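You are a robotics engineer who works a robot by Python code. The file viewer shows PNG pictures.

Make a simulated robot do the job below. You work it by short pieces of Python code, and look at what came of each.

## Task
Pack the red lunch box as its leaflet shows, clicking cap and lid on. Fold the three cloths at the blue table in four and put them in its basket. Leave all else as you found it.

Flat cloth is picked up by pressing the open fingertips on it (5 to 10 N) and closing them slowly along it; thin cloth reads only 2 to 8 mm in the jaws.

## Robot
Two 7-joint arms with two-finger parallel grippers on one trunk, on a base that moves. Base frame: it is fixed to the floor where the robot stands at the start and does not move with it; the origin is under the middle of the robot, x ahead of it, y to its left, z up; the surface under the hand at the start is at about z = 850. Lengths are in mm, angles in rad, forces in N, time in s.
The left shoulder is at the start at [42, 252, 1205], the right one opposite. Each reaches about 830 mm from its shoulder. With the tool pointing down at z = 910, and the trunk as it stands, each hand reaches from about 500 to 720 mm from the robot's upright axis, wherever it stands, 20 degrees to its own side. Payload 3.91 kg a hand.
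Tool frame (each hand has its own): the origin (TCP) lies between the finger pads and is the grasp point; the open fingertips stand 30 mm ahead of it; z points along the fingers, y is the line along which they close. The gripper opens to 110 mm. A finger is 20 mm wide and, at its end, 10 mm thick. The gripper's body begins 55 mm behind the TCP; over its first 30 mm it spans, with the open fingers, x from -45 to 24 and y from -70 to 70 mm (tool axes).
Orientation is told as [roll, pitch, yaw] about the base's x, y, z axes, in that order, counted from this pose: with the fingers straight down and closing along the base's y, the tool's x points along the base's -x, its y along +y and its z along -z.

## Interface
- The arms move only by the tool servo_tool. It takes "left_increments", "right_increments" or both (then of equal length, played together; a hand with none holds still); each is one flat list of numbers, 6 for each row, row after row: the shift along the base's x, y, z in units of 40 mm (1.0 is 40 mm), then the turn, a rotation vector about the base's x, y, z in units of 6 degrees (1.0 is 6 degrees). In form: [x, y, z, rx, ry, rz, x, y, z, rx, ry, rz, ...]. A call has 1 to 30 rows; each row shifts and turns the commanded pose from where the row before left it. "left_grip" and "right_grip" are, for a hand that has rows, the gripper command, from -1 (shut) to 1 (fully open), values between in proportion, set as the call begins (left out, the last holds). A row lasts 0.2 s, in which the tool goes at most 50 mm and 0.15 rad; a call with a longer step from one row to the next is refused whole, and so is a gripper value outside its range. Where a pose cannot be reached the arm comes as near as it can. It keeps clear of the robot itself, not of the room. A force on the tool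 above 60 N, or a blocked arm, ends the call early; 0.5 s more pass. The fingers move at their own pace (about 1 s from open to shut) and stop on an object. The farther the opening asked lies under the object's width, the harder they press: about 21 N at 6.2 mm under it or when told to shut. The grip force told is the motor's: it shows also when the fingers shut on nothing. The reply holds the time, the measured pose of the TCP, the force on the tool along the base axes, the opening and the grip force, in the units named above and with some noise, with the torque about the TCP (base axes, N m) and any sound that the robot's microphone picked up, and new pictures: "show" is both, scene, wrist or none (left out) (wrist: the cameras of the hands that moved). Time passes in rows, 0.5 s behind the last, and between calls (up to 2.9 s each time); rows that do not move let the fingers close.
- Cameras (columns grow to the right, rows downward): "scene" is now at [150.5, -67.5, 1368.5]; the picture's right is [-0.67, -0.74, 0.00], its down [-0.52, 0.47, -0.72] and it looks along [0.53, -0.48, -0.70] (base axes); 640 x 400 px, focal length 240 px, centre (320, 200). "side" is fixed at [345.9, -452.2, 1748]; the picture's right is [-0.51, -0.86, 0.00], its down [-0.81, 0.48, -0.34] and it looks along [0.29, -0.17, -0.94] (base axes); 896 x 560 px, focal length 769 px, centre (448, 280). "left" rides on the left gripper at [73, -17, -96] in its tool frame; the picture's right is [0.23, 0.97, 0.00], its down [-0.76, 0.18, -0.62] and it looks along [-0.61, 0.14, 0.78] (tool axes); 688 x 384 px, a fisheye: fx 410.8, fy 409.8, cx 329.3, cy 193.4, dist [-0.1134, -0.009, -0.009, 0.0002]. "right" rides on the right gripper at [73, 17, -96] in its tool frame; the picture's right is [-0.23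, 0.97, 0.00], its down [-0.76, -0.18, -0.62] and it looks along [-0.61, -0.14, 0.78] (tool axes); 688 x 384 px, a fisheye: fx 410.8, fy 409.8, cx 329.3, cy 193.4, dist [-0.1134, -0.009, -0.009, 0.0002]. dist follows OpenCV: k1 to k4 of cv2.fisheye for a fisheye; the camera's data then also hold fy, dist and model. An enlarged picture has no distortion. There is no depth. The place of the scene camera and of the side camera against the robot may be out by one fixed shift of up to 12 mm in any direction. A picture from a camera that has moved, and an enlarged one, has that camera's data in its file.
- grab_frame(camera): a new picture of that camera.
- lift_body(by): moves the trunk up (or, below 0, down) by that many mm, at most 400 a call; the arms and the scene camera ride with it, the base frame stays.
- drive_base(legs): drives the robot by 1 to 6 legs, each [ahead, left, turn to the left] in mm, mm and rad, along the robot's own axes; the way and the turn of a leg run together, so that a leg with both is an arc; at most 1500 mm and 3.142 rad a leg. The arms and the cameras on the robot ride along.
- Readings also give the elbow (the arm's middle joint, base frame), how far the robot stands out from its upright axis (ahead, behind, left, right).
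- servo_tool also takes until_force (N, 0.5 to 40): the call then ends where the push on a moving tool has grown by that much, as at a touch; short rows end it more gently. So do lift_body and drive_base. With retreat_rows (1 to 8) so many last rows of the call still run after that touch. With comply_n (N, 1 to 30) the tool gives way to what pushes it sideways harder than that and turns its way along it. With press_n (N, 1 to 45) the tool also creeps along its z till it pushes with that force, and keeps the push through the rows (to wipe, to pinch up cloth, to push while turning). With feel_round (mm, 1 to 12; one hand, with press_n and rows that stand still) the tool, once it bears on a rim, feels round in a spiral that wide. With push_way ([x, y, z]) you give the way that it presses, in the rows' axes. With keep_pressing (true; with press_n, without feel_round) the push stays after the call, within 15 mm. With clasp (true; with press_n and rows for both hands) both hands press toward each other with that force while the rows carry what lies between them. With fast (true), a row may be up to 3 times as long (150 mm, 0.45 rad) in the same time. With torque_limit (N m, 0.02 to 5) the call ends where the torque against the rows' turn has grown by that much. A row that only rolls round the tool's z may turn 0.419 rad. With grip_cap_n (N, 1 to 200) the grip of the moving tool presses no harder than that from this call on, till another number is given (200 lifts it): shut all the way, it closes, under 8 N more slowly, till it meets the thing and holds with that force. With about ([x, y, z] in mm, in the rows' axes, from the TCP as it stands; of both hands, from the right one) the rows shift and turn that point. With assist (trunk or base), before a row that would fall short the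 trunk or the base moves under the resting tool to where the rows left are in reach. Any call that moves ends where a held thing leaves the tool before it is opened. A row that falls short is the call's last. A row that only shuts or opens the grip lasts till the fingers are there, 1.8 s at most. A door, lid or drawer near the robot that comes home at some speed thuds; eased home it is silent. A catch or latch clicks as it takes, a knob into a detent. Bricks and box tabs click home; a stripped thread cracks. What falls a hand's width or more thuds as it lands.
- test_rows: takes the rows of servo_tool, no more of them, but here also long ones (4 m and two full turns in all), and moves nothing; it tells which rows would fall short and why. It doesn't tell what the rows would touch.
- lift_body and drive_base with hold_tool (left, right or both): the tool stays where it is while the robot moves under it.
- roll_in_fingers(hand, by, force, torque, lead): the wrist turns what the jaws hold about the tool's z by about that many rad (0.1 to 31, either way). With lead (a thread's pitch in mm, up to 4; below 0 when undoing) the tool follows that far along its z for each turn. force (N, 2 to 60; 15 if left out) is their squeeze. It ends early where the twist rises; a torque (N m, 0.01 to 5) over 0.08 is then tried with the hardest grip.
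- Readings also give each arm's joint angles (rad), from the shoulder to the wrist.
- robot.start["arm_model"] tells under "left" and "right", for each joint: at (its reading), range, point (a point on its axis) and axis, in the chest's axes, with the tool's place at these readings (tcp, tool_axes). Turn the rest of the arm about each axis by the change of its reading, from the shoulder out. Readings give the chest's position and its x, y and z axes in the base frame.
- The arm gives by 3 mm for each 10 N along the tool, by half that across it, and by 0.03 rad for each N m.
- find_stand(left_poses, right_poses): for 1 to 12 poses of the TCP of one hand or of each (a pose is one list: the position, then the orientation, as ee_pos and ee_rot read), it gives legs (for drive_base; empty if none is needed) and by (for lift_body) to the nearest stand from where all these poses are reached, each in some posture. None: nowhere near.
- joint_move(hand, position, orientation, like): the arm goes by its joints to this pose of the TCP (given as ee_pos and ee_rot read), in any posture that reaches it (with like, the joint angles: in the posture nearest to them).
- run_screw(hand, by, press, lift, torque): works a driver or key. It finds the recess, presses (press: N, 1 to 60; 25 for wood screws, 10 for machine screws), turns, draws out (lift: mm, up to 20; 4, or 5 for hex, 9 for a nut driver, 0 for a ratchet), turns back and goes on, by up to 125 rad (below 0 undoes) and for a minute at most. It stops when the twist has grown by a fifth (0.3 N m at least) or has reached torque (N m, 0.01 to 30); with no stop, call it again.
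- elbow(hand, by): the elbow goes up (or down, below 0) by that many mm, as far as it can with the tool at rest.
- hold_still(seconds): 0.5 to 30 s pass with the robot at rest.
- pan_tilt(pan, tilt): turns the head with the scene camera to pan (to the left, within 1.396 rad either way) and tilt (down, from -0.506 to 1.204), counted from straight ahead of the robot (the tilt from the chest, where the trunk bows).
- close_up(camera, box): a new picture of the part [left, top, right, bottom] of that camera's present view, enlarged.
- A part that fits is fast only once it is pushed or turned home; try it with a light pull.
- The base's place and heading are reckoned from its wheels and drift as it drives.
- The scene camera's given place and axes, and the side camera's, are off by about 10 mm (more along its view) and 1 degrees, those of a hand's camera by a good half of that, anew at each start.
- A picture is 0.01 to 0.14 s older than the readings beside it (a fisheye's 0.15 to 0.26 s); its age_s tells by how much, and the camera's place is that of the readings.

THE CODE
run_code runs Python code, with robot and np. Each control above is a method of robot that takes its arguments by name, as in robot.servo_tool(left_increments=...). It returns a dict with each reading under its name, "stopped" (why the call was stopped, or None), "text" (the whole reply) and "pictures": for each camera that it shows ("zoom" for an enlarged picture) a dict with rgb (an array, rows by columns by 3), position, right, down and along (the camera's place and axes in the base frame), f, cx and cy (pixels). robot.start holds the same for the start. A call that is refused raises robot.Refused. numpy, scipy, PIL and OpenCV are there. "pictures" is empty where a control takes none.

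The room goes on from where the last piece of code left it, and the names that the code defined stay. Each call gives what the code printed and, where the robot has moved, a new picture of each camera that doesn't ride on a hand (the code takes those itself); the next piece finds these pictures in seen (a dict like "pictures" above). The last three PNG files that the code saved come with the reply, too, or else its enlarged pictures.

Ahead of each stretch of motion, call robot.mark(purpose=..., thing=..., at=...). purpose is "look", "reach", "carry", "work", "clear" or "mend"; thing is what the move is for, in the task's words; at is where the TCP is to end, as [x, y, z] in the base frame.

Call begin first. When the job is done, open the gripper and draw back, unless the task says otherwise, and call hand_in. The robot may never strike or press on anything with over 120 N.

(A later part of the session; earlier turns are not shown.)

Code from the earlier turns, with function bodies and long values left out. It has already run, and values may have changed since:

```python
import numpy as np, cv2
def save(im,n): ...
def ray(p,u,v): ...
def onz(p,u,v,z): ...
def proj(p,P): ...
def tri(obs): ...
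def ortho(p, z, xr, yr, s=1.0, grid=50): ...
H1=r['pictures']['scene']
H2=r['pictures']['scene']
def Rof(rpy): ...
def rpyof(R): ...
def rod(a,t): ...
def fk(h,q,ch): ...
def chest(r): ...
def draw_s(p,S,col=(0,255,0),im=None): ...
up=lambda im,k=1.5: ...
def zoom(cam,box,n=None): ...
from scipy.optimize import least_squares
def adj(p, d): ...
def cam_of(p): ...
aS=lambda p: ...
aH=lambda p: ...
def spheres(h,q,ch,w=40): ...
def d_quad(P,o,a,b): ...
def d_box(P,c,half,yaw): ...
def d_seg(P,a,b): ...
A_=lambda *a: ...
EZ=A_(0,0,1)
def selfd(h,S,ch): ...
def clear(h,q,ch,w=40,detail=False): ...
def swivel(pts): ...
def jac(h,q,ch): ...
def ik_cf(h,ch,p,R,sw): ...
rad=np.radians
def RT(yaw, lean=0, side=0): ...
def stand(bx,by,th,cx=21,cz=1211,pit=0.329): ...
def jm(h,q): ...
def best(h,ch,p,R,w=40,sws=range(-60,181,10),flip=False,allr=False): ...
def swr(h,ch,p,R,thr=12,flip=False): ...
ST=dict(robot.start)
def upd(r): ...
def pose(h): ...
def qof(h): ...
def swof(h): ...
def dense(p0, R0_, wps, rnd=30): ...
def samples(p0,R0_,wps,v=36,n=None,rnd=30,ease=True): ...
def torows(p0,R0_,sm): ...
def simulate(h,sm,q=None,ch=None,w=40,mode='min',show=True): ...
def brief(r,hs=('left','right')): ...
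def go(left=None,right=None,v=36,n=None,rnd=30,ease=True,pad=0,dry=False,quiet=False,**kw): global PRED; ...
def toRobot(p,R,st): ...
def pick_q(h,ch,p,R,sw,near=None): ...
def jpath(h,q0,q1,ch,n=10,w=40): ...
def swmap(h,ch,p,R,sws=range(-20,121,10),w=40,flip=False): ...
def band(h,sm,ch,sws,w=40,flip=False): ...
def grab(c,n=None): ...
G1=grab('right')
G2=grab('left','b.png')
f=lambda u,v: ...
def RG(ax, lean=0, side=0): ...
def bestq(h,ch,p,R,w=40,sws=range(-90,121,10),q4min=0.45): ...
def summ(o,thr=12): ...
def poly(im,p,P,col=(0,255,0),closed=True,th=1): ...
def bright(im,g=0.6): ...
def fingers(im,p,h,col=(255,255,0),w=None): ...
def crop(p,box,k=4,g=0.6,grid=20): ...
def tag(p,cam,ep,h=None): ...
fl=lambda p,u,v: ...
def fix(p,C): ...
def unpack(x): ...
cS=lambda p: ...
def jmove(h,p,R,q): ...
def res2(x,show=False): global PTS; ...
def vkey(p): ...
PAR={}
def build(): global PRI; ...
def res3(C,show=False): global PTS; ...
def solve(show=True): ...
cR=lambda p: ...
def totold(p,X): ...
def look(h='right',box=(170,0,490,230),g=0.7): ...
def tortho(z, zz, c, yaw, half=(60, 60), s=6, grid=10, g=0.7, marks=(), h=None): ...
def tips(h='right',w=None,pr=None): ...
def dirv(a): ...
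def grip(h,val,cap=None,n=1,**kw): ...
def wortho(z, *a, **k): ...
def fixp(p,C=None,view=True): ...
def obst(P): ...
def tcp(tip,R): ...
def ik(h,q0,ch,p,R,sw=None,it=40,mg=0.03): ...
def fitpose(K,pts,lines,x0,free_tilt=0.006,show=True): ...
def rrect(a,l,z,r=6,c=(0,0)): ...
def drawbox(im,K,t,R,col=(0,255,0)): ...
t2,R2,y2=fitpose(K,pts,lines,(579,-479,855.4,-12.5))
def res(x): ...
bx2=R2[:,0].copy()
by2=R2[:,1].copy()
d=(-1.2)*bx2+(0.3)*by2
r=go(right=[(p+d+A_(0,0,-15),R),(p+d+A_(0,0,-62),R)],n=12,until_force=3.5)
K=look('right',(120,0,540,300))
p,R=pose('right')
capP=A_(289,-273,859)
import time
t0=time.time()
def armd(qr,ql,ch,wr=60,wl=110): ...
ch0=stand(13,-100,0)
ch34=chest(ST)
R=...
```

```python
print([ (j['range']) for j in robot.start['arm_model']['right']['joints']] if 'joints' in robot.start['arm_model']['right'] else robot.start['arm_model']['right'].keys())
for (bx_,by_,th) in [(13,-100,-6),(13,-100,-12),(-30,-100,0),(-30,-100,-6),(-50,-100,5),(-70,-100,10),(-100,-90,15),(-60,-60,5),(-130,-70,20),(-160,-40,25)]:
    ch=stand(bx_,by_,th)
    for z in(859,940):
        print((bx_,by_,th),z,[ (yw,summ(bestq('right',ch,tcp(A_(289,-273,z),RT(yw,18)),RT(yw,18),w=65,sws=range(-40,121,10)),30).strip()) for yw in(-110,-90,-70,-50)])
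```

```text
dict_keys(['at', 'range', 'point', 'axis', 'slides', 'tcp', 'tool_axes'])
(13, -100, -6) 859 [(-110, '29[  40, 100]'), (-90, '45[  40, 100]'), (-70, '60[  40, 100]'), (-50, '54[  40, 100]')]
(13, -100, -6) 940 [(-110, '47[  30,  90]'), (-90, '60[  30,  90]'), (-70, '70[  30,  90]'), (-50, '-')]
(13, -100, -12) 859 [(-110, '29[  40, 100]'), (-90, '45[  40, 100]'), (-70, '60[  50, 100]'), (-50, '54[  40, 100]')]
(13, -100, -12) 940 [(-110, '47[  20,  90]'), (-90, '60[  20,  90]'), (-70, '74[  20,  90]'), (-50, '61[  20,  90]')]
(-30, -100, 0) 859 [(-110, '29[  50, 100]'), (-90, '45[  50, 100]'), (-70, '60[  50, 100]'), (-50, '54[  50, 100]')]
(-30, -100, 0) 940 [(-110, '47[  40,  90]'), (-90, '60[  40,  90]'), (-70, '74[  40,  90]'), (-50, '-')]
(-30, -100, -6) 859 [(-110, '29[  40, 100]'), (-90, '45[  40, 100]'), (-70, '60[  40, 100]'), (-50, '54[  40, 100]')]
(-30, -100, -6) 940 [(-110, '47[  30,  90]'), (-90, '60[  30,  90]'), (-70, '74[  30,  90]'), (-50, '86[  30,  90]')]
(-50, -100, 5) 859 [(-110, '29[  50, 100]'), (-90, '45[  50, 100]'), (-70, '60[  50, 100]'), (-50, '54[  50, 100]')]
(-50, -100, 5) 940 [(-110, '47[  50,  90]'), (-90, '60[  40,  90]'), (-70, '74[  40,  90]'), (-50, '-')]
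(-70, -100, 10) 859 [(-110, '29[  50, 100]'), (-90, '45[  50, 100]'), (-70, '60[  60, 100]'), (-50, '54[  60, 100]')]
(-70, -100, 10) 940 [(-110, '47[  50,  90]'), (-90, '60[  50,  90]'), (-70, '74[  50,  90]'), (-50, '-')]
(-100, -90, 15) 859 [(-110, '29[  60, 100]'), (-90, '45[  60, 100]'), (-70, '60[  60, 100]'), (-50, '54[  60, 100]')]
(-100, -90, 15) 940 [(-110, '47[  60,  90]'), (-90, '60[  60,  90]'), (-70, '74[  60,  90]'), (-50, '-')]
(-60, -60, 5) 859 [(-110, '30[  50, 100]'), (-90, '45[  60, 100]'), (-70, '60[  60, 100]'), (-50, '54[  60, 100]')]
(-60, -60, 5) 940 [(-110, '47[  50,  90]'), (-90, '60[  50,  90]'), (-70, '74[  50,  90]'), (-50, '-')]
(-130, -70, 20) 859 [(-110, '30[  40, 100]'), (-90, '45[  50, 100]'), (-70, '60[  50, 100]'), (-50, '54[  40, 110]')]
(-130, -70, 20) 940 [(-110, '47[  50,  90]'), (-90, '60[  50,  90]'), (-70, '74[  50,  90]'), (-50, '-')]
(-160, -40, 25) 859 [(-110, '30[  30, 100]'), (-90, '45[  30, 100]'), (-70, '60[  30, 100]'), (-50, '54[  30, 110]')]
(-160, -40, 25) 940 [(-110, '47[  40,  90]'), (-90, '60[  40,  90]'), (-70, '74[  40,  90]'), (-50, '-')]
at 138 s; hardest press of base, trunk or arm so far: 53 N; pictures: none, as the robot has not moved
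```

```python
bx0,by0,th0=ST['robot x, y, heading']; th0=np.degrees(th0); TH1=-7
def rotabout(P,deg,c=(13.2,-100.5)):
    c=A_(c[0],c[1],0); return c+rod(EZ,rad(deg))@(np.array(P,float)-c)
dth=th0-TH1
Rc=RT(-85,18); Rc34=RT(-85+dth,18)
hov=tcp(A_(289,-268,935),Rc); hov34=rotabout(hov,dth); print(hov34,dth)
p,R=pose('right')
wp=[(p+A_(0,0,75),R),(A_(560,-380,1005),RT(-90,20)),(A_(490,-190,990),RT(-65,18)),(hov34,Rc34)]
sm=samples(p,R,wp,v=40,rnd=45)
qs=simulate('right',sm,w=50)
print([round(armd(q,qof('left'),ch34)) for q in qs])
for th in np.linspace(th0,TH1,7):
    ch=stand(13,-100,th); print(round(th),clear('right',qs[-1],ch,65,True),clear('left',qof('left'),ch,110,True))
```

```text
[324.41131421 -38.72729947 963.53169549] 41.148284589797065
0 [ 538. -533.  927.] ok sw 29 [ 0.28  2.12 -0.92  1.92 -1.48  0.81 -0.66] {'leaf': 37}
1 [ 538. -529.  961.] ok sw 29 [ 0.33  2.2  -0.93  1.95 -1.41  0.84 -0.72] {'leaf': 62}
2 [ 541. -511.  982.] ok sw 31 [ 0.35  2.24 -0.87  1.99 -1.38  0.89 -0.72] {'leaf': 55}
3 [ 546. -478.  991.] ok sw 33 [ 0.32  2.25 -0.77  2.04 -1.39  0.93 -0.67] {'leaf': 51}
4 [ 551. -441.  996.] ok sw 36 [ 0.26  2.25 -0.64  2.07 -1.4   0.98 -0.62] {'leaf': 49}
5 [ 555. -405. 1001.] ok sw 38 [ 0.2   2.24 -0.49  2.1  -1.41  1.03 -0.57] {'leaf': 46}
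6 [ 553. -369. 1003.] ok sw 40 [ 0.12  2.24 -0.36  2.14 -1.42  1.06 -0.52] {'leaf': 39}
7 [ 543. -333. 1001.] ok sw 41 [ 0.05  2.26 -0.24  2.19 -1.44  1.07 -0.46] {'leaf': 29}
8 [ 530. -298.  999.] ok sw 41 [-0.04  2.28 -0.11  2.25 -1.46  1.07 -0.4 ] {'leaf': 32}
9 [ 517. -263.  996.] ok sw 41 [-0.14  2.33  0.03  2.29 -1.47  1.05 -0.35] {'leaf': 49}
10 [ 504. -228.  993.] ok sw 40 [-0.24  2.39  0.15  2.31 -1.47  1.04 -0.3 ] {'leaf': 74}
11 [ 487. -195.  990.] ok sw 39 [-0.32  2.47  0.26  2.33 -1.47  1.02 -0.25] {}
12 [ 464. -167.  986.] ok sw 40 [-0.39  2.54  0.37  2.36 -1.48  1.01 -0.17] {}
13 [ 437. -142.  982.] ok sw 46 [-0.51  2.54  0.55  2.39 -1.52  1.11 -0.08] {}
14 [ 410. -117.  977.] ok sw 54 [-0.67  2.54  0.76  2.41 -1.56  1.25  0.01] {}
15 [382. -91. 973.] ok sw 67 [-0.91  2.54  1.03  2.4  -1.61  1.45  0.08] {}
16 [355. -66. 968.] FAIL sw 78 [-1.12  2.54  1.25  2.41 -1.67  1.62  0.08] {}
17 [334. -48. 965.] FAIL sw 78 [-1.12  2.54  1.27  2.42 -1.68  1.59  0.05] {}
18 [324. -39. 964.] FAIL sw 79 [-1.12  2.54  1.27  2.43 -1.68  1.57  0.04] {}
[227, 227, 227, 227, 227, 227, 227, 227, 227, 227, 227, 227, 196, 157, 120, 84, 63, 59, 58]
34 {} {'self': 34}
27 {'leaf': 61} {'self': 34}
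20 {'leaf': 52} {'self': 34}
14 {'leaf': 49} {'self': 34}
7 {'leaf': 58} {'self': 34}
0 {'leaf': 64} {'cab': 52, 'self': 34}
-7 {'leaf': 40} {'cab': 8, 'self': 34}
at 138 s; hardest press of base, trunk or arm so far: 53 N; pictures: none, as the robot has not moved
```

```python
print(np.round(robot.start['arm_model']['right']['range'],2)); print(robot.start.get('stands out'))
def inb(h,ch,p,R,w=65,sws=range(-40,121,10),q2max=2.5):
    out=[]
    for sw in sws:
        for q in ik_cf(h,ch,np.array(p,float),R,rad(sw if h=='right' else -sw)):
            if q[1]>1.57 and q[1]<q2max and q[5]>0 and q[3]<2.46: out.append((clear(h,q,ch,w),sw,q)); break
    return out
for (bx_,by_,th) in [(13,-100,-7),(13,-100,-15),(-40,-100,-6),(-60,-100,0),(-100,-100,0),(-100,-100,10),(-150,-90,15),(-150,-50,10),(-200,-50,20),(-250,-50,30),(-100,0,0),(-100,50,10),(0,100,0),(0,100,15),(-50,100,20),(0,150,20),(-50,150,34)]:
    ch=stand(bx_,by_,th)
    for z in(859,930):
        print((bx_,by_,th),z,[ (yw,summ(inb('right',ch,tcp(A_(289,-273,z),RT(yw,18)),RT(yw,18)),30).strip()) for yw in(-110,-90,-70,-50)],clear('left',qof('left'),ch,110,True))
```

```text
[[-1.15  2.97]
 [-0.4   2.57]
 [-2.57  2.57]
 [ 0.03  2.51]
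 [-2.86  2.86]
 [-2.01  2.01]
 [-3.    3.  ]]
[470.0, 280.0, 310.0, 650.0]
(13, -100, -7) 859 [(-110, '-'), (-90, '-'), (-70, '-'), (-50, '-')] {'cab': 8, 'self': 34}
(13, -100, -7) 930 [(-110, '-'), (-90, '-'), (-70, '-'), (-50, '-')] {'cab': 8, 'self': 34}
(13, -100, -15) 859 [(-110, '-'), (-90, '-'), (-70, '-'), (-50, '-')] {'cab': -37, 'self': 34}
(13, -100, -15) 930 [(-110, '-'), (-90, '-'), (-70, '-'), (-50, '-')] {'cab': -37, 'self': 34}
(-40, -100, -6) 859 [(-110, '-'), (-90, '-'), (-70, '-'), (-50, '-')] {'cab': 63, 'self': 34}
(-40, -100, -6) 930 [(-110, '-'), (-90, '-'), (-70, '-'), (-50, '-')] {'cab': 63, 'self': 34}
(-60, -100, 0) 859 [(-110, '-'), (-90, '-'), (-70, '-'), (-50, '-')] {'self': 34}
(-60, -100, 0) 930 [(-110, '-'), (-90, '-'), (-70, '-'), (-50, '-')] {'self': 34}
(-100, -100, 0) 859 [(-110, '-'), (-90, '-'), (-70, '-'), (-50, '-')] {'self': 34}
(-100, -100, 0) 930 [(-110, '-'), (-90, '-'), (-70, '-'), (-50, '-')] {'self': 34}
(-100, -100, 10) 859 [(-110, '-'), (-90, '-'), (-70, '-'), (-50, '-')] {'self': 34}
(-100, -100, 10) 930 [(-110, '44[  70,  70]'), (-90, '57[  70,  70]'), (-70, '71[  70,  70]'), (-50, '84[  60,  70]')] {'self': 34}
(-150, -90, 15) 859 [(-110, '29[  60,  60]'), (-90, '45[  60,  70]'), (-70, '60[  60,  70]'), (-50, '54[  50,  70]')] {'self': 34}
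(-150, -90, 15) 930 [(-110, '44[  50,  70]'), (-90, '57[  60,  70]'), (-70, '71[  50,  70]'), (-50, '84[  50,  80]')] {'self': 34}
(-150, -50, 10) 859 [(-110, '29[  60,  60]'), (-90, '45[  60,  60]'), (-70, '60[  60,  70]'), (-50, '54[  50,  70]')] {'self': 34}
(-150, -50, 10) 930 [(-110, '44[  60,  70]'), (-90, '57[  60,  70]'), (-70, '71[  50,  70]'), (-50, '84[  50,  80]')] {'self': 34}
(-200, -50, 20) 859 [(-110, '29[  40,  70]'), (-90, '45[  40,  70]'), (-70, '60[  40,  70]'), (-50, '54[  40,  70]')] {'self': 34}
(-200, -50, 20) 930 [(-110, '44[  40,  80]'), (-90, '57[  40,  80]'), (-70, '71[  40,  80]'), (-50, '84[  40,  80]')] {'self': 34}
(-250, -50, 30) 859 [(-110, '29[  30,  70]'), (-90, '45[  30,  70]'), (-70, '60[  30,  70]'), (-50, '54[  20,  70]')] {'self': 34}
(-250, -50, 30) 930 [(-110, '44[  30,  80]'), (-90, '57[  30,  80]'), (-70, '71[  30,  80]'), (-50, '84[  30,  80]')] {'self': 34}
(-100, 0, 0) 859 [(-110, '29[  60,  60]'), (-90, '45[  60,  60]'), (-70, '60[  60,  70]'), (-50, '54[  60,  70]')] {'self': 34}
(-100, 0, 0) 930 [(-110, '44[  60,  70]'), (-90, '57[  60,  70]'), (-70, '71[  60,  70]'), (-50, '84[  50,  70]')] {'self': 34}
(-100, 50, 10) 859 [(-110, '30[  40,  70]'), (-90, '45[  40,  70]'), (-70, '60[  30,  70]'), (-50, '54[  30,  70]')] {'self': 34}
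(-100, 50, 10) 930 [(-110, '44[  40,  80]'), (-90, '57[  40,  80]'), (-70, '71[  40,  80]'), (-50, '84[  30,  80]')] {'self': 34}
(0, 100, 0) 859 [(-110, '30[  40,  70]'), (-90, '45[  40,  70]'), (-70, '-'), (-50, '-')] {'self': 34}
(0, 100, 0) 930 [(-110, '44[  40,  80]'), (-90, '-'), (-70, '-'), (-50, '-')] {'self': 34}
(0, 100, 15) 859 [(-110, '-'), (-90, '-'), (-70, '-'), (-50, '-')] {'self': 34}
(0, 100, 15) 930 [(-110, '-'), (-90, '-'), (-70, '-'), (-50, '-')] {'self': 34}
(-50, 100, 20) 859 [(-110, '30[  10,  80]'), (-90, '-'), (-70, '-'), (-50, '-')] {'self': 34}
(-50, 100, 20) 930 [(-110, '-'), (-90, '-'), (-70, '-'), (-50, '-')] {'self': 34}
(0, 150, 20) 859 [(-110, '-'), (-90, '-'), (-70, '-'), (-50, '-')] {'self': 34}
(0, 150, 20) 930 [(-110, '-'), (-90, '-'), (-70, '-'), (-50, '-')] {'self': 34}
(-50, 150, 34) 859 [(-110, '29[ -30,  80]'), (-90, '45[ -30,  70]'), (-70, '-'), (-50, '-')] {'self': 34}
(-50, 150, 34) 930 [(-110, '-'), (-90, '-'), (-70, '-'), (-50, '-')] {'self': 34}
at 138 s; hardest press of base, trunk or arm so far: 53 N; pictures: none, as the robot has not moved
```

```python
def legstand(a,l,dt=0):
    x,y,t=ST['robot x, y, heading']; m=t+rad(dt)/2
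    k=np.sinc(rad(dt)/2/np.pi)
    return (x+k*(a*np.cos(m)-l*np.sin(m)),y+k*(a*np.sin(m)+l*np.cos(m)),np.degrees(t)+dt)
for a,l,dt in [(0,200,0),(0,250,0),(0,300,0),(-50,200,0),(-50,250,0),(-100,150,0),(-100,200,0),(-150,100,0),(-150,150,0),(-50,200,-15),(0,200,-15),(-100,150,-15)]:
    s_=legstand(a,l,dt); ch=stand(*s_)
    for z in(859,930):
        print((a,l,dt),np.round(s_),z,[ (yw,summ(inb('right',ch,tcp(A_(289,-273,z),RT(yw,18)),RT(yw,18)),30).strip()) for yw in(-110,-100,-90,-70)])
```

```text
(0, 200, 0) [-99.  65.  34.] 859 [(-110, '30[   0, 100]'), (-100, '37[   0, 110]'), (-90, '-'), (-70, '-')]
(0, 200, 0) [-99.  65.  34.] 930 [(-110, '-'), (-100, '-'), (-90, '-'), (-70, '-')]
(0, 250, 0) [-127.  106.   34.] 859 [(-110, '30[ -10, 110]'), (-100, '37[ -10, 110]'), (-90, '45[ -10, 110]'), (-70, '60[   0, 100]')]
(0, 250, 0) [-127.  106.   34.] 930 [(-110, '44[  10, 100]'), (-100, '51[  10, 100]'), (-90, '57[  10, 100]'), (-70, '-')]
(0, 300, 0) [-155.  148.   34.] 859 [(-110, '29[ -10, 110]'), (-100, '37[ -10, 120]'), (-90, '45[ -10, 110]'), (-70, '60[ -20, 100]')]
(0, 300, 0) [-155.  148.   34.] 930 [(-110, '44[   0, 100]'), (-100, '51[  10, 100]'), (-90, '57[  10, 110]'), (-70, '71[  10, 120]')]
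(-50, 200, 0) [-140.   37.   34.] 859 [(-110, '30[  10, 100]'), (-100, '37[  10, 100]'), (-90, '45[  10, 100]'), (-70, '60[   0, 120]')]
(-50, 200, 0) [-140.   37.   34.] 930 [(-110, '44[  20, 100]'), (-100, '51[  20, 100]'), (-90, '-'), (-70, '-')]
(-50, 250, 0) [-169.   78.   34.] 859 [(-110, '30[   0, 110]'), (-100, '37[   0, 110]'), (-90, '45[   0, 110]'), (-70, '60[   0, 120]')]
(-50, 250, 0) [-169.   78.   34.] 930 [(-110, '44[  10, 100]'), (-100, '51[  10, 100]'), (-90, '57[  10, 100]'), (-70, '71[  10, 110]')]
(-100, 150, 0) [-154.  -32.   34.] 859 [(-110, '30[  20,  70]'), (-100, '37[  20,  70]'), (-90, '45[  20,  70]'), (-70, '60[  20,  70]')]
(-100, 150, 0) [-154.  -32.   34.] 930 [(-110, '44[  30,  90]'), (-100, '51[  30,  90]'), (-90, '57[  30,  90]'), (-70, '-')]
(-100, 200, 0) [-182.    9.   34.] 859 [(-110, '30[  10,  80]'), (-100, '37[  10,  80]'), (-90, '45[  10,  80]'), (-70, '60[  10,  80]')]
(-100, 200, 0) [-182.    9.   34.] 930 [(-110, '44[  20, 100]'), (-100, '51[  20, 100]'), (-90, '57[  20, 100]'), (-70, '71[  20, 100]')]
(-150, 100, 0) [-167. -102.   34.] 859 [(-110, '30[  30,  70]'), (-100, '37[  30,  70]'), (-90, '45[  30,  70]'), (-70, '60[  30,  70]')]
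(-150, 100, 0) [-167. -102.   34.] 930 [(-110, '44[  30,  80]'), (-100, '51[  30,  80]'), (-90, '57[  30,  80]'), (-70, '71[  30,  80]')]
(-150, 150, 0) [-195.  -61.   34.] 859 [(-110, '30[  20,  70]'), (-100, '37[  20,  70]'), (-90, '45[  20,  70]'), (-70, '60[  20,  70]')]
(-150, 150, 0) [-195.  -61.   34.] 930 [(-110, '44[  30,  80]'), (-100, '51[  30,  80]'), (-90, '57[  30,  80]'), (-70, '71[  30,  80]')]
(-50, 200, -15) [-121.   55.   19.] 859 [(-110, '30[  20,  70]'), (-100, '37[  20,  70]'), (-90, '45[  20,  70]'), (-70, '60[  20,  70]')]
(-50, 200, -15) [-121.   55.   19.] 930 [(-110, '44[  30,  80]'), (-100, '51[  30,  80]'), (-90, '57[  30,  80]'), (-70, '71[  30,  80]')]
(0, 200, -15) [-76.  78.  19.] 859 [(-110, '30[  20,  70]'), (-100, '37[  20,  70]'), (-90, '45[  20,  70]'), (-70, '-')]
(0, 200, -15) [-76.  78.  19.] 930 [(-110, '44[  30,  90]'), (-100, '-'), (-90, '-'), (-70, '-')]
(-100, 150, -15) [-143.  -12.   19.] 859 [(-110, '30[  30,  70]'), (-100, '37[  40,  70]'), (-90, '45[  40,  70]'), (-70, '60[  30,  70]')]
(-100, 150, -15) [-143.  -12.   19.] 930 [(-110, '44[  40,  80]'), (-100, '51[  40,  80]'), (-90, '57[  40,  80]'), (-70, '71[  40,  80]')]
at 138 s; hardest press of base, trunk or arm so far: 53 N; pictures: none, as the robot has not moved
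```

```python
save(np.vstack([bright(H2['rgb'],0.8),bright(H1['rgb'],0.8)]),'a.png')
save(np.vstack([bright(G1['rgb'],0.8),bright(G2['rgb'],0.8)]),'b.png')
```

```text
at 138 s; hardest press of base, trunk or arm so far: 53 N; pictures: a.png, b.png
```

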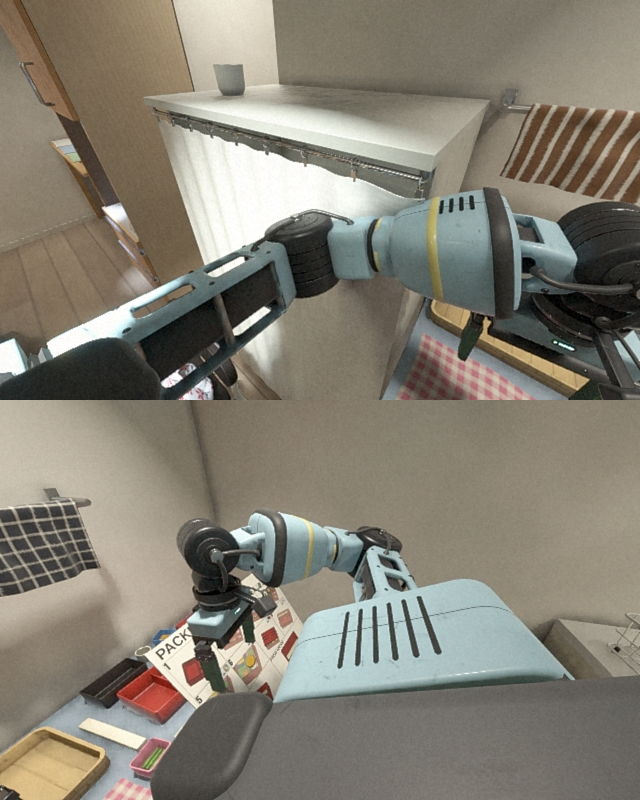

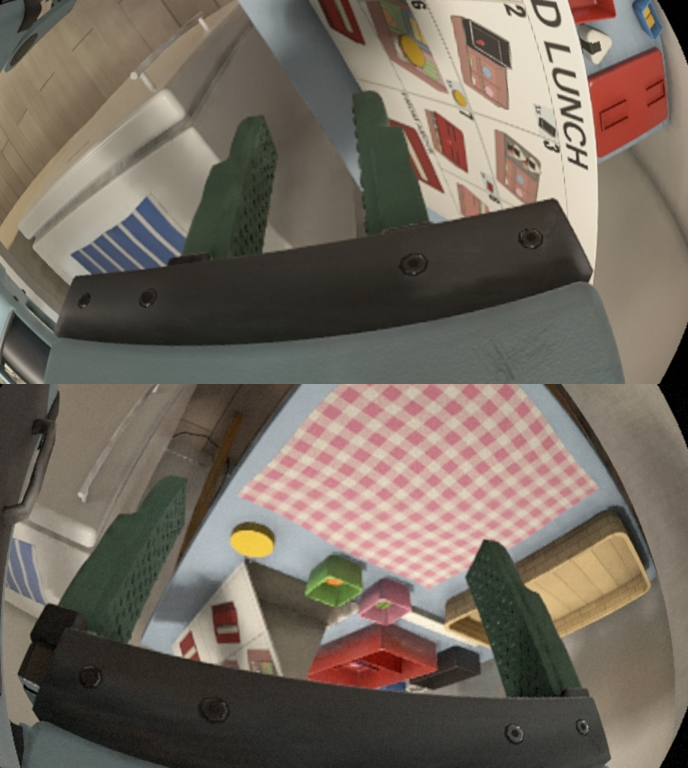

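```python
p,R=pose('right')
Rc=RT(-88,18)
wp=[(p+A_(0,0,70),R),(A_(565,-390,1008),RT(-95,19)),(A_(535,-265,1000),Rc)]
sm=samples(p,R,wp,v=40,rnd=45)
qs=simulate('right',sm,w=50)
LEG=(-70,230,0)
s1=legstand(*LEG); print(s1)
for f in np.linspace(0,1,7):
    ch=stand(*legstand(LEG[0]*f,LEG[1]*f,0)); print(round(f,2),fk('right',qs[-1],ch)[0].round(),clear('right',qs[-1],ch,65,True),clear('left',qof('left'),ch,110,True))
ch1=stand(*s1); p1,R1,_,_=fk('right',qs[-1],ch1)
sm2=samples(p1,R1,[(tcp(A_(290,-262,915),Rc),Rc),(tcp(A_(289,-273,859),Rc),Rc)],v=30,rnd=20)
q2=simulate('right',sm2,q=qs[-1],ch=ch1,w=65)
```

```text
0 [ 538. -533.  926.] ok sw 29 [ 0.28  2.12 -0.92  1.92 -1.48  0.81 -0.66] {'leaf': 37}
1 [ 538. -529.  958.] ok sw 29 [ 0.33  2.19 -0.92  1.95 -1.41  0.84 -0.71] {'leaf': 61}
2 [ 542. -510.  979.] ok sw 31 [ 0.34  2.23 -0.87  1.98 -1.38  0.89 -0.71] {'leaf': 57}
3 [ 548. -479.  989.] ok sw 34 [ 0.32  2.24 -0.76  2.02 -1.38  0.94 -0.67] {'leaf': 54}
4 [ 555. -444.  997.] ok sw 36 [ 0.27  2.23 -0.64  2.04 -1.37  1.   -0.61] {'leaf': 52}
5 [ 560. -409. 1003.] ok sw 39 [ 0.21  2.23 -0.5   2.06 -1.37  1.05 -0.56] {'leaf': 50}
6 [ 559. -374. 1006.] ok sw 40 [ 0.14  2.23 -0.37  2.09 -1.36  1.08 -0.5 ] {'leaf': 45}
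7 [ 553. -339. 1005.] ok sw 41 [ 0.05  2.24 -0.24  2.13 -1.37  1.09 -0.42] {'leaf': 37}
8 [ 544. -304. 1002.] ok sw 42 [-0.05  2.27 -0.11  2.16 -1.36  1.09 -0.35] {'leaf': 42}
9 [ 538. -277. 1001.] ok sw 41 [-0.12  2.3  -0.01  2.17 -1.35  1.09 -0.3 ] {'leaf': 55}
10 [ 535. -265. 1000.] ok sw 41 [-0.16  2.32  0.03  2.18 -1.34  1.08 -0.28] {'leaf': 63}
(np.float64(-173.8385535264978), np.float64(50.55157892162339), np.float64(34.148284589797065))
0.0 [ 531. -267. 1000.] {'leaf': 60} {'self': 34}
0.17 [ 500. -242. 1000.] {'leaf': 72} {'self': 34}
0.33 [ 469. -217. 1000.] {} {'self': 34}
0.5 [ 438. -191. 1000.] {} {'self': 34}
0.67 [ 407. -166. 1000.] {} {'self': 34}
0.83 [ 376. -141. 1000.] {} {'self': 34}
1.0 [ 344. -116. 1000.] {} {'self': 34}
0 [ 340. -128.  995.] ok sw 41 [-0.13  2.3  -0.01  2.2  -1.38  1.07 -0.27] {}
1 [ 330. -153.  985.] ok sw 41 [-0.07  2.26 -0.12  2.25 -1.45  1.05 -0.27] {}
2 [ 320. -177.  975.] ok sw 41 [ 0.    2.23 -0.24  2.28 -1.52  1.02 -0.27] {}
3 [ 310. -202.  965.] ok sw 39 [ 0.07  2.21 -0.38  2.31 -1.59  0.98 -0.27] {}
4 [ 300. -226.  954.] ok sw 37 [ 0.13  2.21 -0.51  2.33 -1.66  0.93 -0.28] {}
5 [ 292. -248.  942.] ok sw 34 [ 0.16  2.21 -0.63  2.34 -1.73  0.87 -0.28] {'leaf': 70}
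6 [ 289. -258.  918.] ok sw 33 [ 0.11  2.15 -0.65  2.32 -1.82  0.85 -0.23] {'leaf': 57}
7 [ 289. -262.  897.] ok sw 34 [ 0.07  2.09 -0.64  2.29 -1.89  0.86 -0.2 ] {'leaf': 51}
8 [ 289. -264.  888.] ok sw 34 [ 0.05  2.06 -0.64  2.27 -1.92  0.87 -0.19] {'leaf': 47}
at 138 s; hardest press of base, trunk or arm so far: 53 N; pictures: none, as the robot has not moved
```

```python
p,R=pose('right')
robot.mark(purpose='clear',thing='sauce pot',at=[float(x) for x in p+A_(0,0,70)])
grip('right',47.3/55-1,cap=200)
r=go(right=[(p+A_(0,0,62),R)],n=4,pad=1)
K=look('right',(120,0,540,300)); save(bright(K['rgb'],0.6),'a.png')
```

```text
t 138.7 stopped: None
  right [537.5, -533.1, 907.7] [-1.000e-01 -1.980e+01 -1.016e+02] w 47.6 gf 0.1 F [0.3, -0.2, -0.5] T [0.01, 0.02, 0.0] sw 30 [ 0.26  2.07 -0.91  1.9  -1.53  0.8  -0.62] {'leaf': 26}
  * left_mean force : [0.34, -0.04, -0.24]
  * right_mean force : [0.31, -0.3, -0.31]
  * right joints allow a turn about the tool's z of : [3.665, -2.269]
  * hardest press of base, trunk or arm so far : 53 N
  * stops so far : 2
t 139.8 stopped: None
  right [536.5, -532.4, 970.3] [-1.000e-01 -1.970e+01 -1.017e+02] w 47.6 gf 0.2 F [0.2, -0.2, -0.5] T [0.0, 0.03, -0.01] sw 30 [ 0.36  2.22 -0.94  1.96 -1.38  0.85 -0.75] {'leaf': 59}
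  * right joints allow a turn about the tool's z of : [4.363, -2.269]
  * hardest press of base, trunk or arm so far : 53 N
  * stops so far : 2
at 140 s; hardest press of base, trunk or arm so far: 53 N; pictures: scene, side, a.png
```

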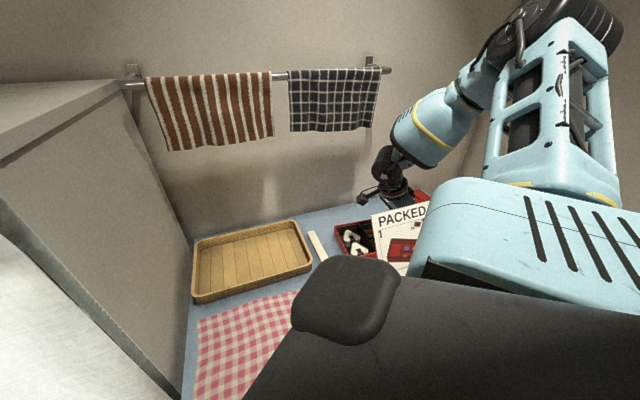

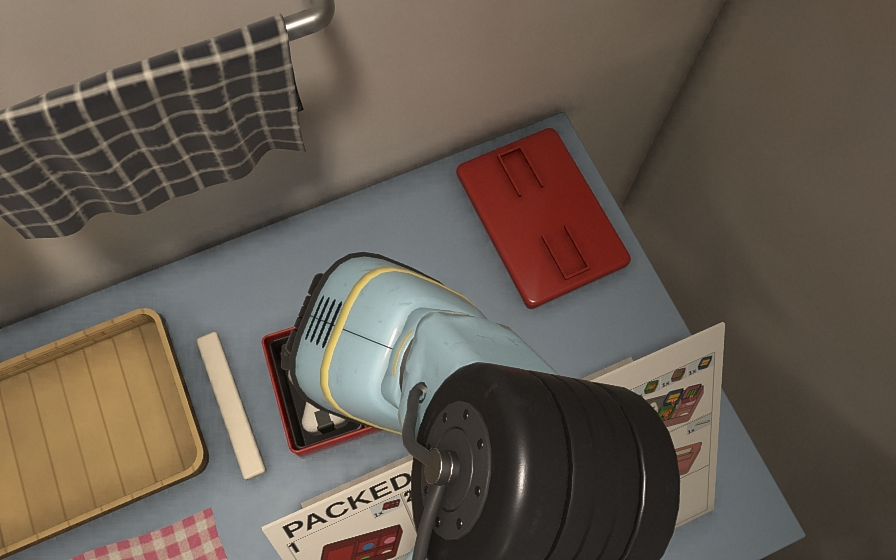

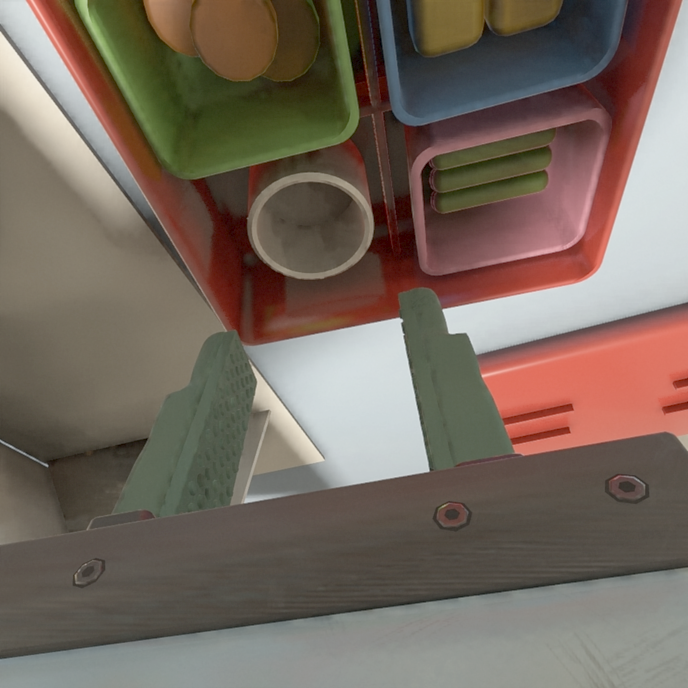

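```python
KP=K
robot.mark(purpose='reach',thing='yellow cap',at=[289.,-264.,888.])
r=go(right=[(A_(565,-400,1008),RT(-96,19)),(A_(535,-265,1000),Rc)],v=42,rnd=45,right_grip=70/55-1)
r=upd(robot.drive_base(legs=[[-70,230,0]])); brief(r); print(ST['robot x, y, heading'])
K=look('right',(120,0,540,300)); save(bright(K['rgb'],0.7),'a.png')
```

```text
t 142.0 stopped: None
  right [535.4, -265.5, 999.5] [ -0.2 -18.3 -87.9] w 69.7 gf 0.0 F [0.2, -0.3, -0.2] T [0.03, 0.02, 0.0] sw 41 [-0.17  2.33  0.03  2.17 -1.34  1.07 -0.28] {'leaf': 64}
  * right joints allow a turn about the tool's z of : [3.316, -2.793]
  * hardest press of base, trunk or arm so far : 53 N
  * stops so far : 2
t 145.0 stopped: None
  left [33.9, 214.5, 1070.1] [  0.  -20.2 -40.5] w 109.9 gf 0.0 F [0.2, -0.2, 0.0] T [0.03, 0.02, 0.0] sw 101 [ 1.79  0.39 -1.31  2.45 -1.7   1.53 -2.41] {'self': 34}
  right [346.6, -105.1, 999.6] [ -0.2 -18.2 -87.4] w 69.7 gf 0.0 F [0.2, -0.2, -0.2] T [0.03, 0.03, 0.0] sw 41 [-0.17  2.33  0.03  2.17 -1.34  1.07 -0.28] {}
  * hardest press of base, trunk or arm so far : 53 N
  * stops so far : 2
[-176.7, 56.8, 0.601]
at 145 s; hardest press of base, trunk or arm so far: 53 N; pictures: scene, side, a.png
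```

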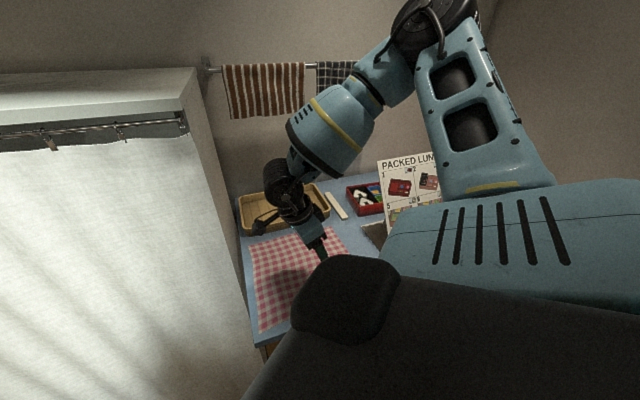

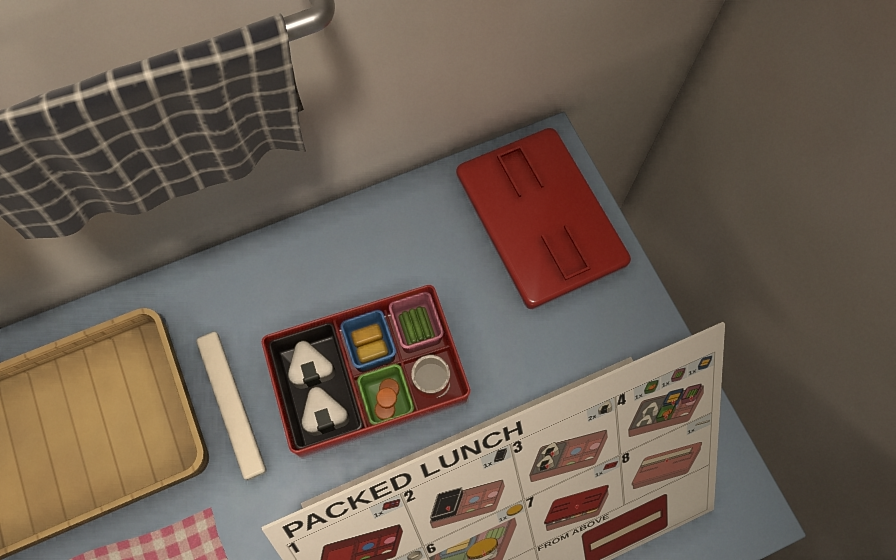

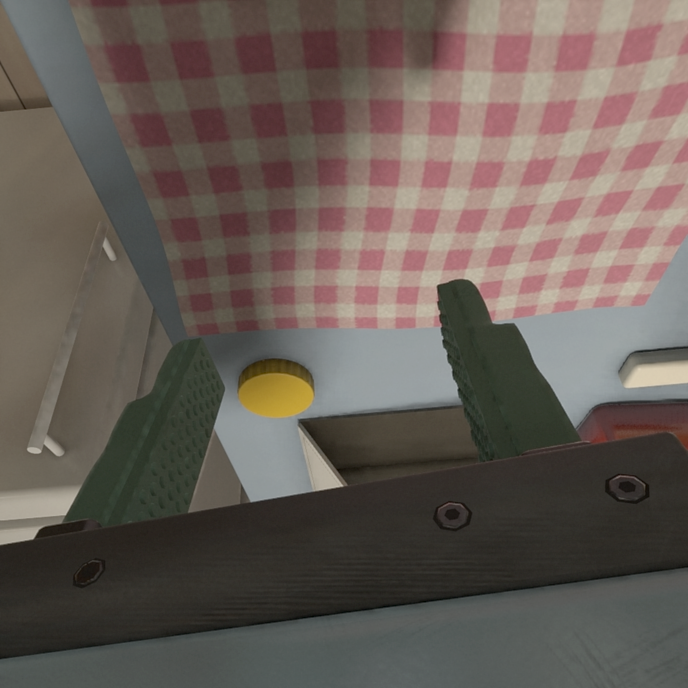

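```python
C1=look('right',(240,170,340,270)); save(bright(C1['rgb'],0.8),'a.png')
SB=tag(zoom('side',(240,260,500,480)),'side',0); save(bright(SB['rgb'],0.7),'b.png')
SL=tag(zoom('side',(430,110,660,320)),'side',0); save(bright(SL['rgb'],0.7),'c.png')
print(C1['rgb'].shape,SB['rgb'].shape,SL['rgb'].shape)
```

```text
(688, 688, 3) (560, 896, 3) (560, 896, 3)
at 145 s; hardest press of base, trunk or arm so far: 53 N; pictures: a.png, b.png, c.png
```

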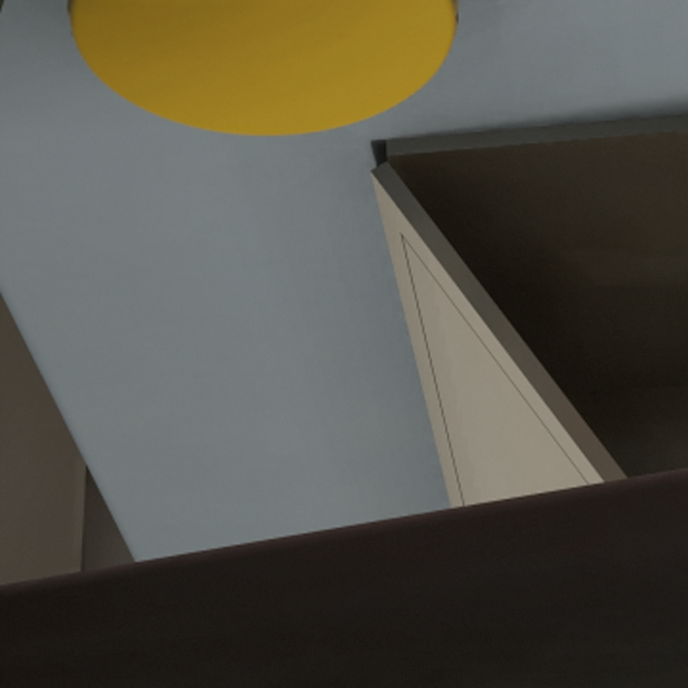

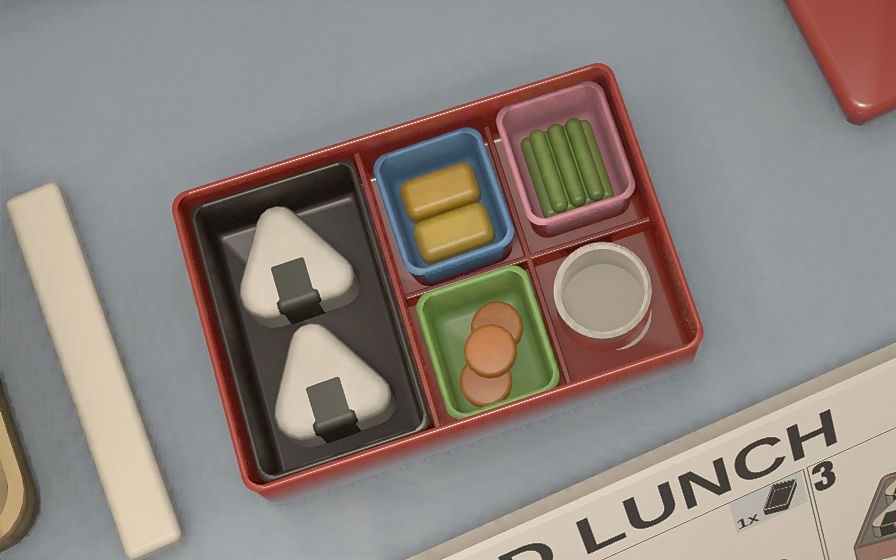

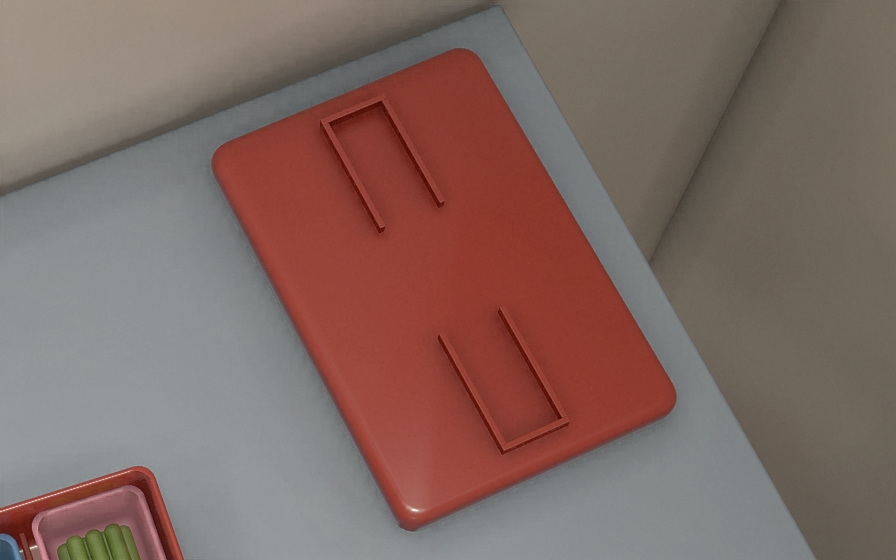

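```python
C1=look('right',(235,120,325,210)); save(bright(C1['rgb'],0.8),'a.png')
def yellow(im):
    hsv=cv2.cvtColor(im,cv2.COLOR_RGB2HSV); m=((hsv[...,0]>14)&(hsv[...,0]<34)&(hsv[...,1]>140)).astype(np.uint8)
    m=cv2.morphologyEx(m,cv2.MORPH_OPEN,np.ones((3,3)))
    cs,_=cv2.findContours(m,cv2.RETR_EXTERNAL,cv2.CHAIN_APPROX_NONE); return max(cs,key=len)[:,0,:]
def cylfit(Ks,x0,zb=None):
    # silhouette fit of an upright cylinder: x,y,ztop,r,h
    th=np.linspace(0,2*np.pi,120,endpoint=False); D=[]
    for K_ in Ks:
        c=cv2.convexHull(yellow(K_['rgb']))[:,0,:].astype(float)+0.5; D.append((adj(K_,PAR['right']),c))
    dirs=np.stack([np.cos(th[::3]),np.sin(th[::3])],1)
    def rs(x):
        e=[]
        P=np.vstack([np.stack([x[0]+x[3]*np.cos(th),x[1]+x[3]*np.sin(th),0*th+z],1) for z in(x[2],x[2]-x[4])])
        for p_,c in D:
            uv=proj(p_,P); sc_=np.linalg.norm(p_['position']-x[:3])/p_['f']
            e+=list(((uv@dirs.T).max(0)-(c@dirs.T).max(0)-0.5)*sc_/0.3)
        if zb is not None: e.append((x[2]-x[4]-zb[0])/zb[1])
        return np.array(e)
    s=least_squares(rs,x0); print('cyl',s.x.round(1),'rms',np.sqrt(np.mean(s.fun**2)).round(2)); return s.x
cylfit([C1],[289,-273,865,26,13],(852,0.5));cylfit([C1],[289,-273,865,26,13],(856,0.5))
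```

```text
cyl [ 283.7 -275.2  864.5   26.1   12.5] rms 0.28
cyl [ 285.2 -270.3  868.3   25.7   12.3] rms 0.27
at 145 s; hardest press of base, trunk or arm so far: 53 N; pictures: a.png
```

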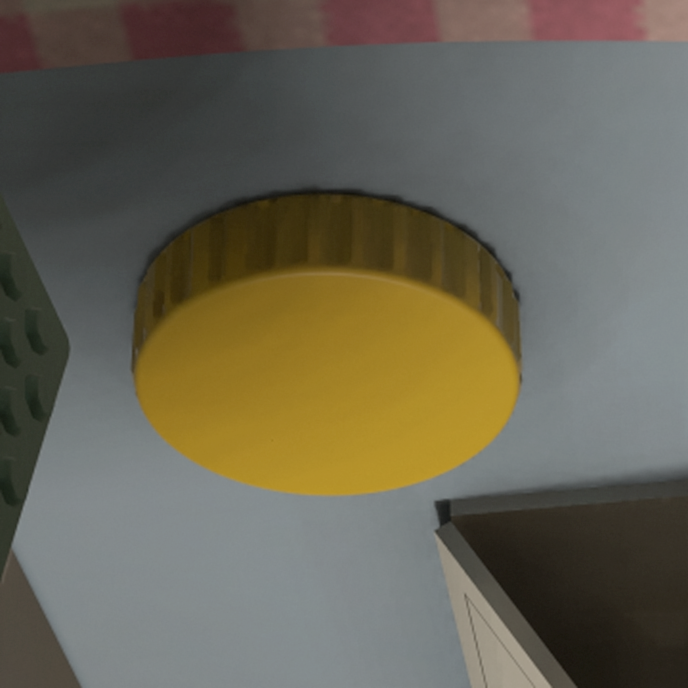

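```python
Rc=RT(-88,18)
r=go(right=[(tcp(A_(290,-245,925),Rc),Rc),(tcp(A_(284.5,-266,889),Rc),Rc)],v=36,rnd=20,pad=1)
C2=look('right',(220,50,420,250)); save(bright(C2['rgb'],0.8),'a.png')
cp=cylfit([C2],[284,-273,865,26,12.5],(853,0.5)); cp=cylfit([C1,C2],[284,-273,865,26,12.5])
```

```text
t 146.9 stopped: None
  right [283.5, -256.8, 917.5] [ -0.2 -18.1 -87.6] w 69.7 gf 0.1 F [0.2, -0.1, -0.3] T [0.01, 0.03, 0.01] sw 31 [ 0.11  2.16 -0.7   2.33 -1.86  0.82 -0.22] {'leaf': 59}
  * right joints allow a turn about the tool's z of : [3.316, -3.142]
  * hardest press of base, trunk or arm so far : 53 N
  * stops so far : 2
cyl [ 288.8 -277.3  862.9   26.8    9.5] rms 2.37
cyl [ 287.7 -269.4  870.7   25.    12.1] rms 6.21
at 147 s; hardest press of base, trunk or arm so far: 53 N; pictures: scene, side, a.png
```

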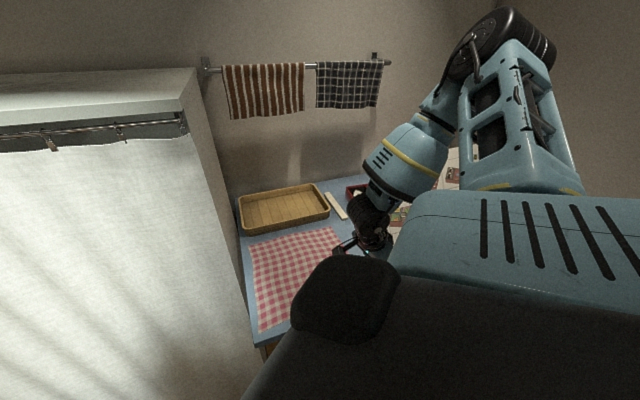

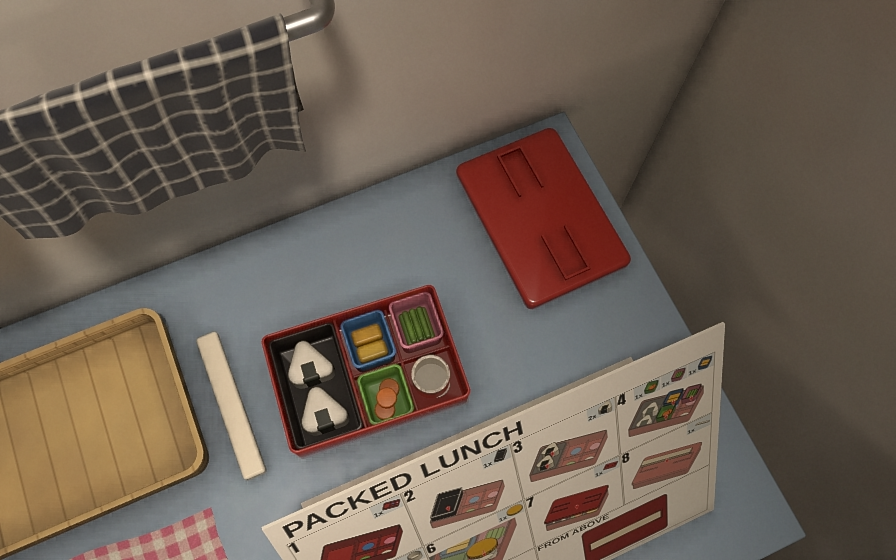

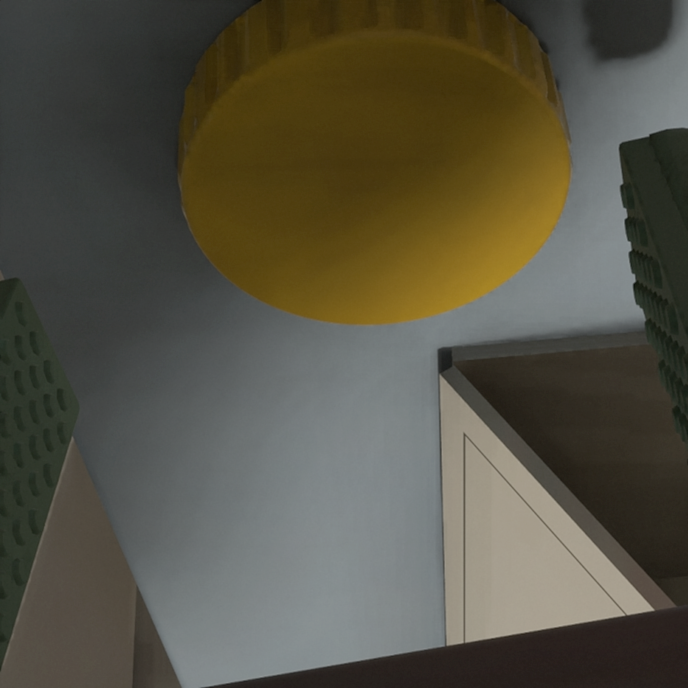

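```python
C2=look('right',(190,0,450,230)); save(bright(C2['rgb'],0.8),'a.png')
cp=cylfit([C2],[284,-273,865,26,12.5],(853,0.5)); cp=cylfit([C2],[284,-273,865,26,12.5],(850,0.5));cp=cylfit([C1,C2],[284,-273,865,26,12.5])
c1=onz(adj(C1,PAR['right']),437,501,853); print(c1)
```

```text
cyl [ 289.1 -275.5  865.2   26.1   12.2] rms 0.3
cyl [ 288.8 -278.1  862.4   26.6   12.4] rms 0.3
cyl [ 288.1 -267.8  872.3   24.6   13. ] rms 5.62
[ 286.97025794 -322.56324499  853.        ]
at 147 s; hardest press of base, trunk or arm so far: 53 N; pictures: a.png
```

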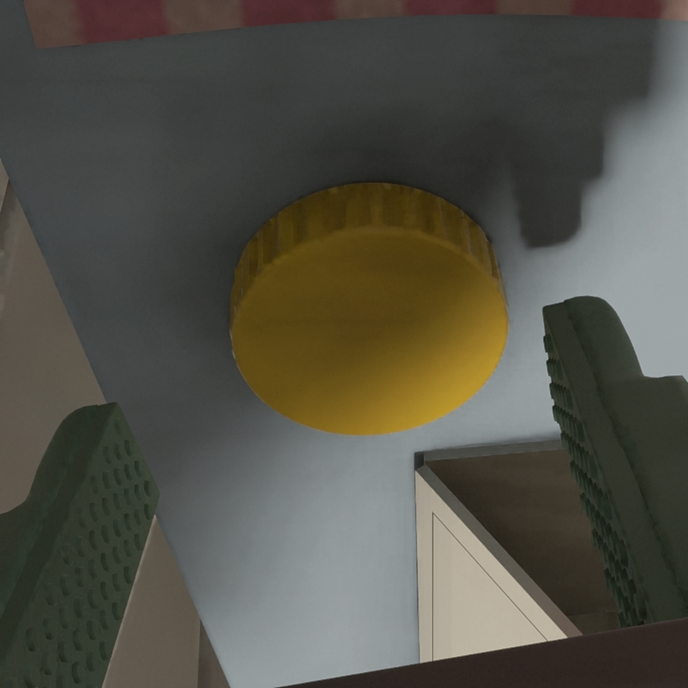

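```python
r=go(right=[(tcp(A_(289,-275,859.3),Rc),Rc)],n=3,pad=0,right_grip=62/55-1)
r=grip('right',-1,cap=12)
C3=look('right',(190,0,450,230)); save(bright(C3['rgb'],0.8),'a.png')
p,R=pose('right'); print(p+30*R[:,2])
for zb in(850,853,856): cp=cylfit([C3],[284,-273,865,26,12.5],(zb,0.5))
```

```text
t 147.9 stopped: None
  right [288.9, -265.4, 887.8] [  0.5 -17.9 -88.2] w 61.6 gf 0.1 F [0.1, -0.2, -0.1] T [0.02, 0.02, 0.01] sw 32 [ 0.06  2.07 -0.7   2.27 -1.95  0.83 -0.18] {'leaf': 46}
  * right joints allow a turn about the tool's z of : [3.316, -3.491]
  * hardest press of base, trunk or arm so far : 53 N
  * stops so far : 2
t 149.0 stopped: None
  right [288.9, -265.5, 887.5] [  0.5 -17.9 -88.3] w 51.3 gf 10.3 F [0.2, -0.2, 0.1] T [0.01, 0.02, 0.01] sw 32 [ 0.06  2.07 -0.7   2.27 -1.95  0.83 -0.18] {'leaf': 45}
  * left_mean force : [0.43, -0.11, -0.44]
  * right_mean force : [0.1, -0.15, 0.0]
  * right joints allow a turn about the tool's z of : [3.316, -3.491]
  * hardest press of base, trunk or arm so far : 53 N
  * stops so far : 2
[ 289.44421562 -274.69637665  858.94950988]
cyl [ 288.3 -278.3  862.2   26.9   12.1] rms 0.52
cyl [ 288.8 -275.3  864.8   26.2   11.8] rms 0.51
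cyl [ 289.4 -272.2  867.5   25.5   11.5] rms 0.49
at 149 s; hardest press of base, trunk or arm so far: 53 N; pictures: scene, side, a.png
```

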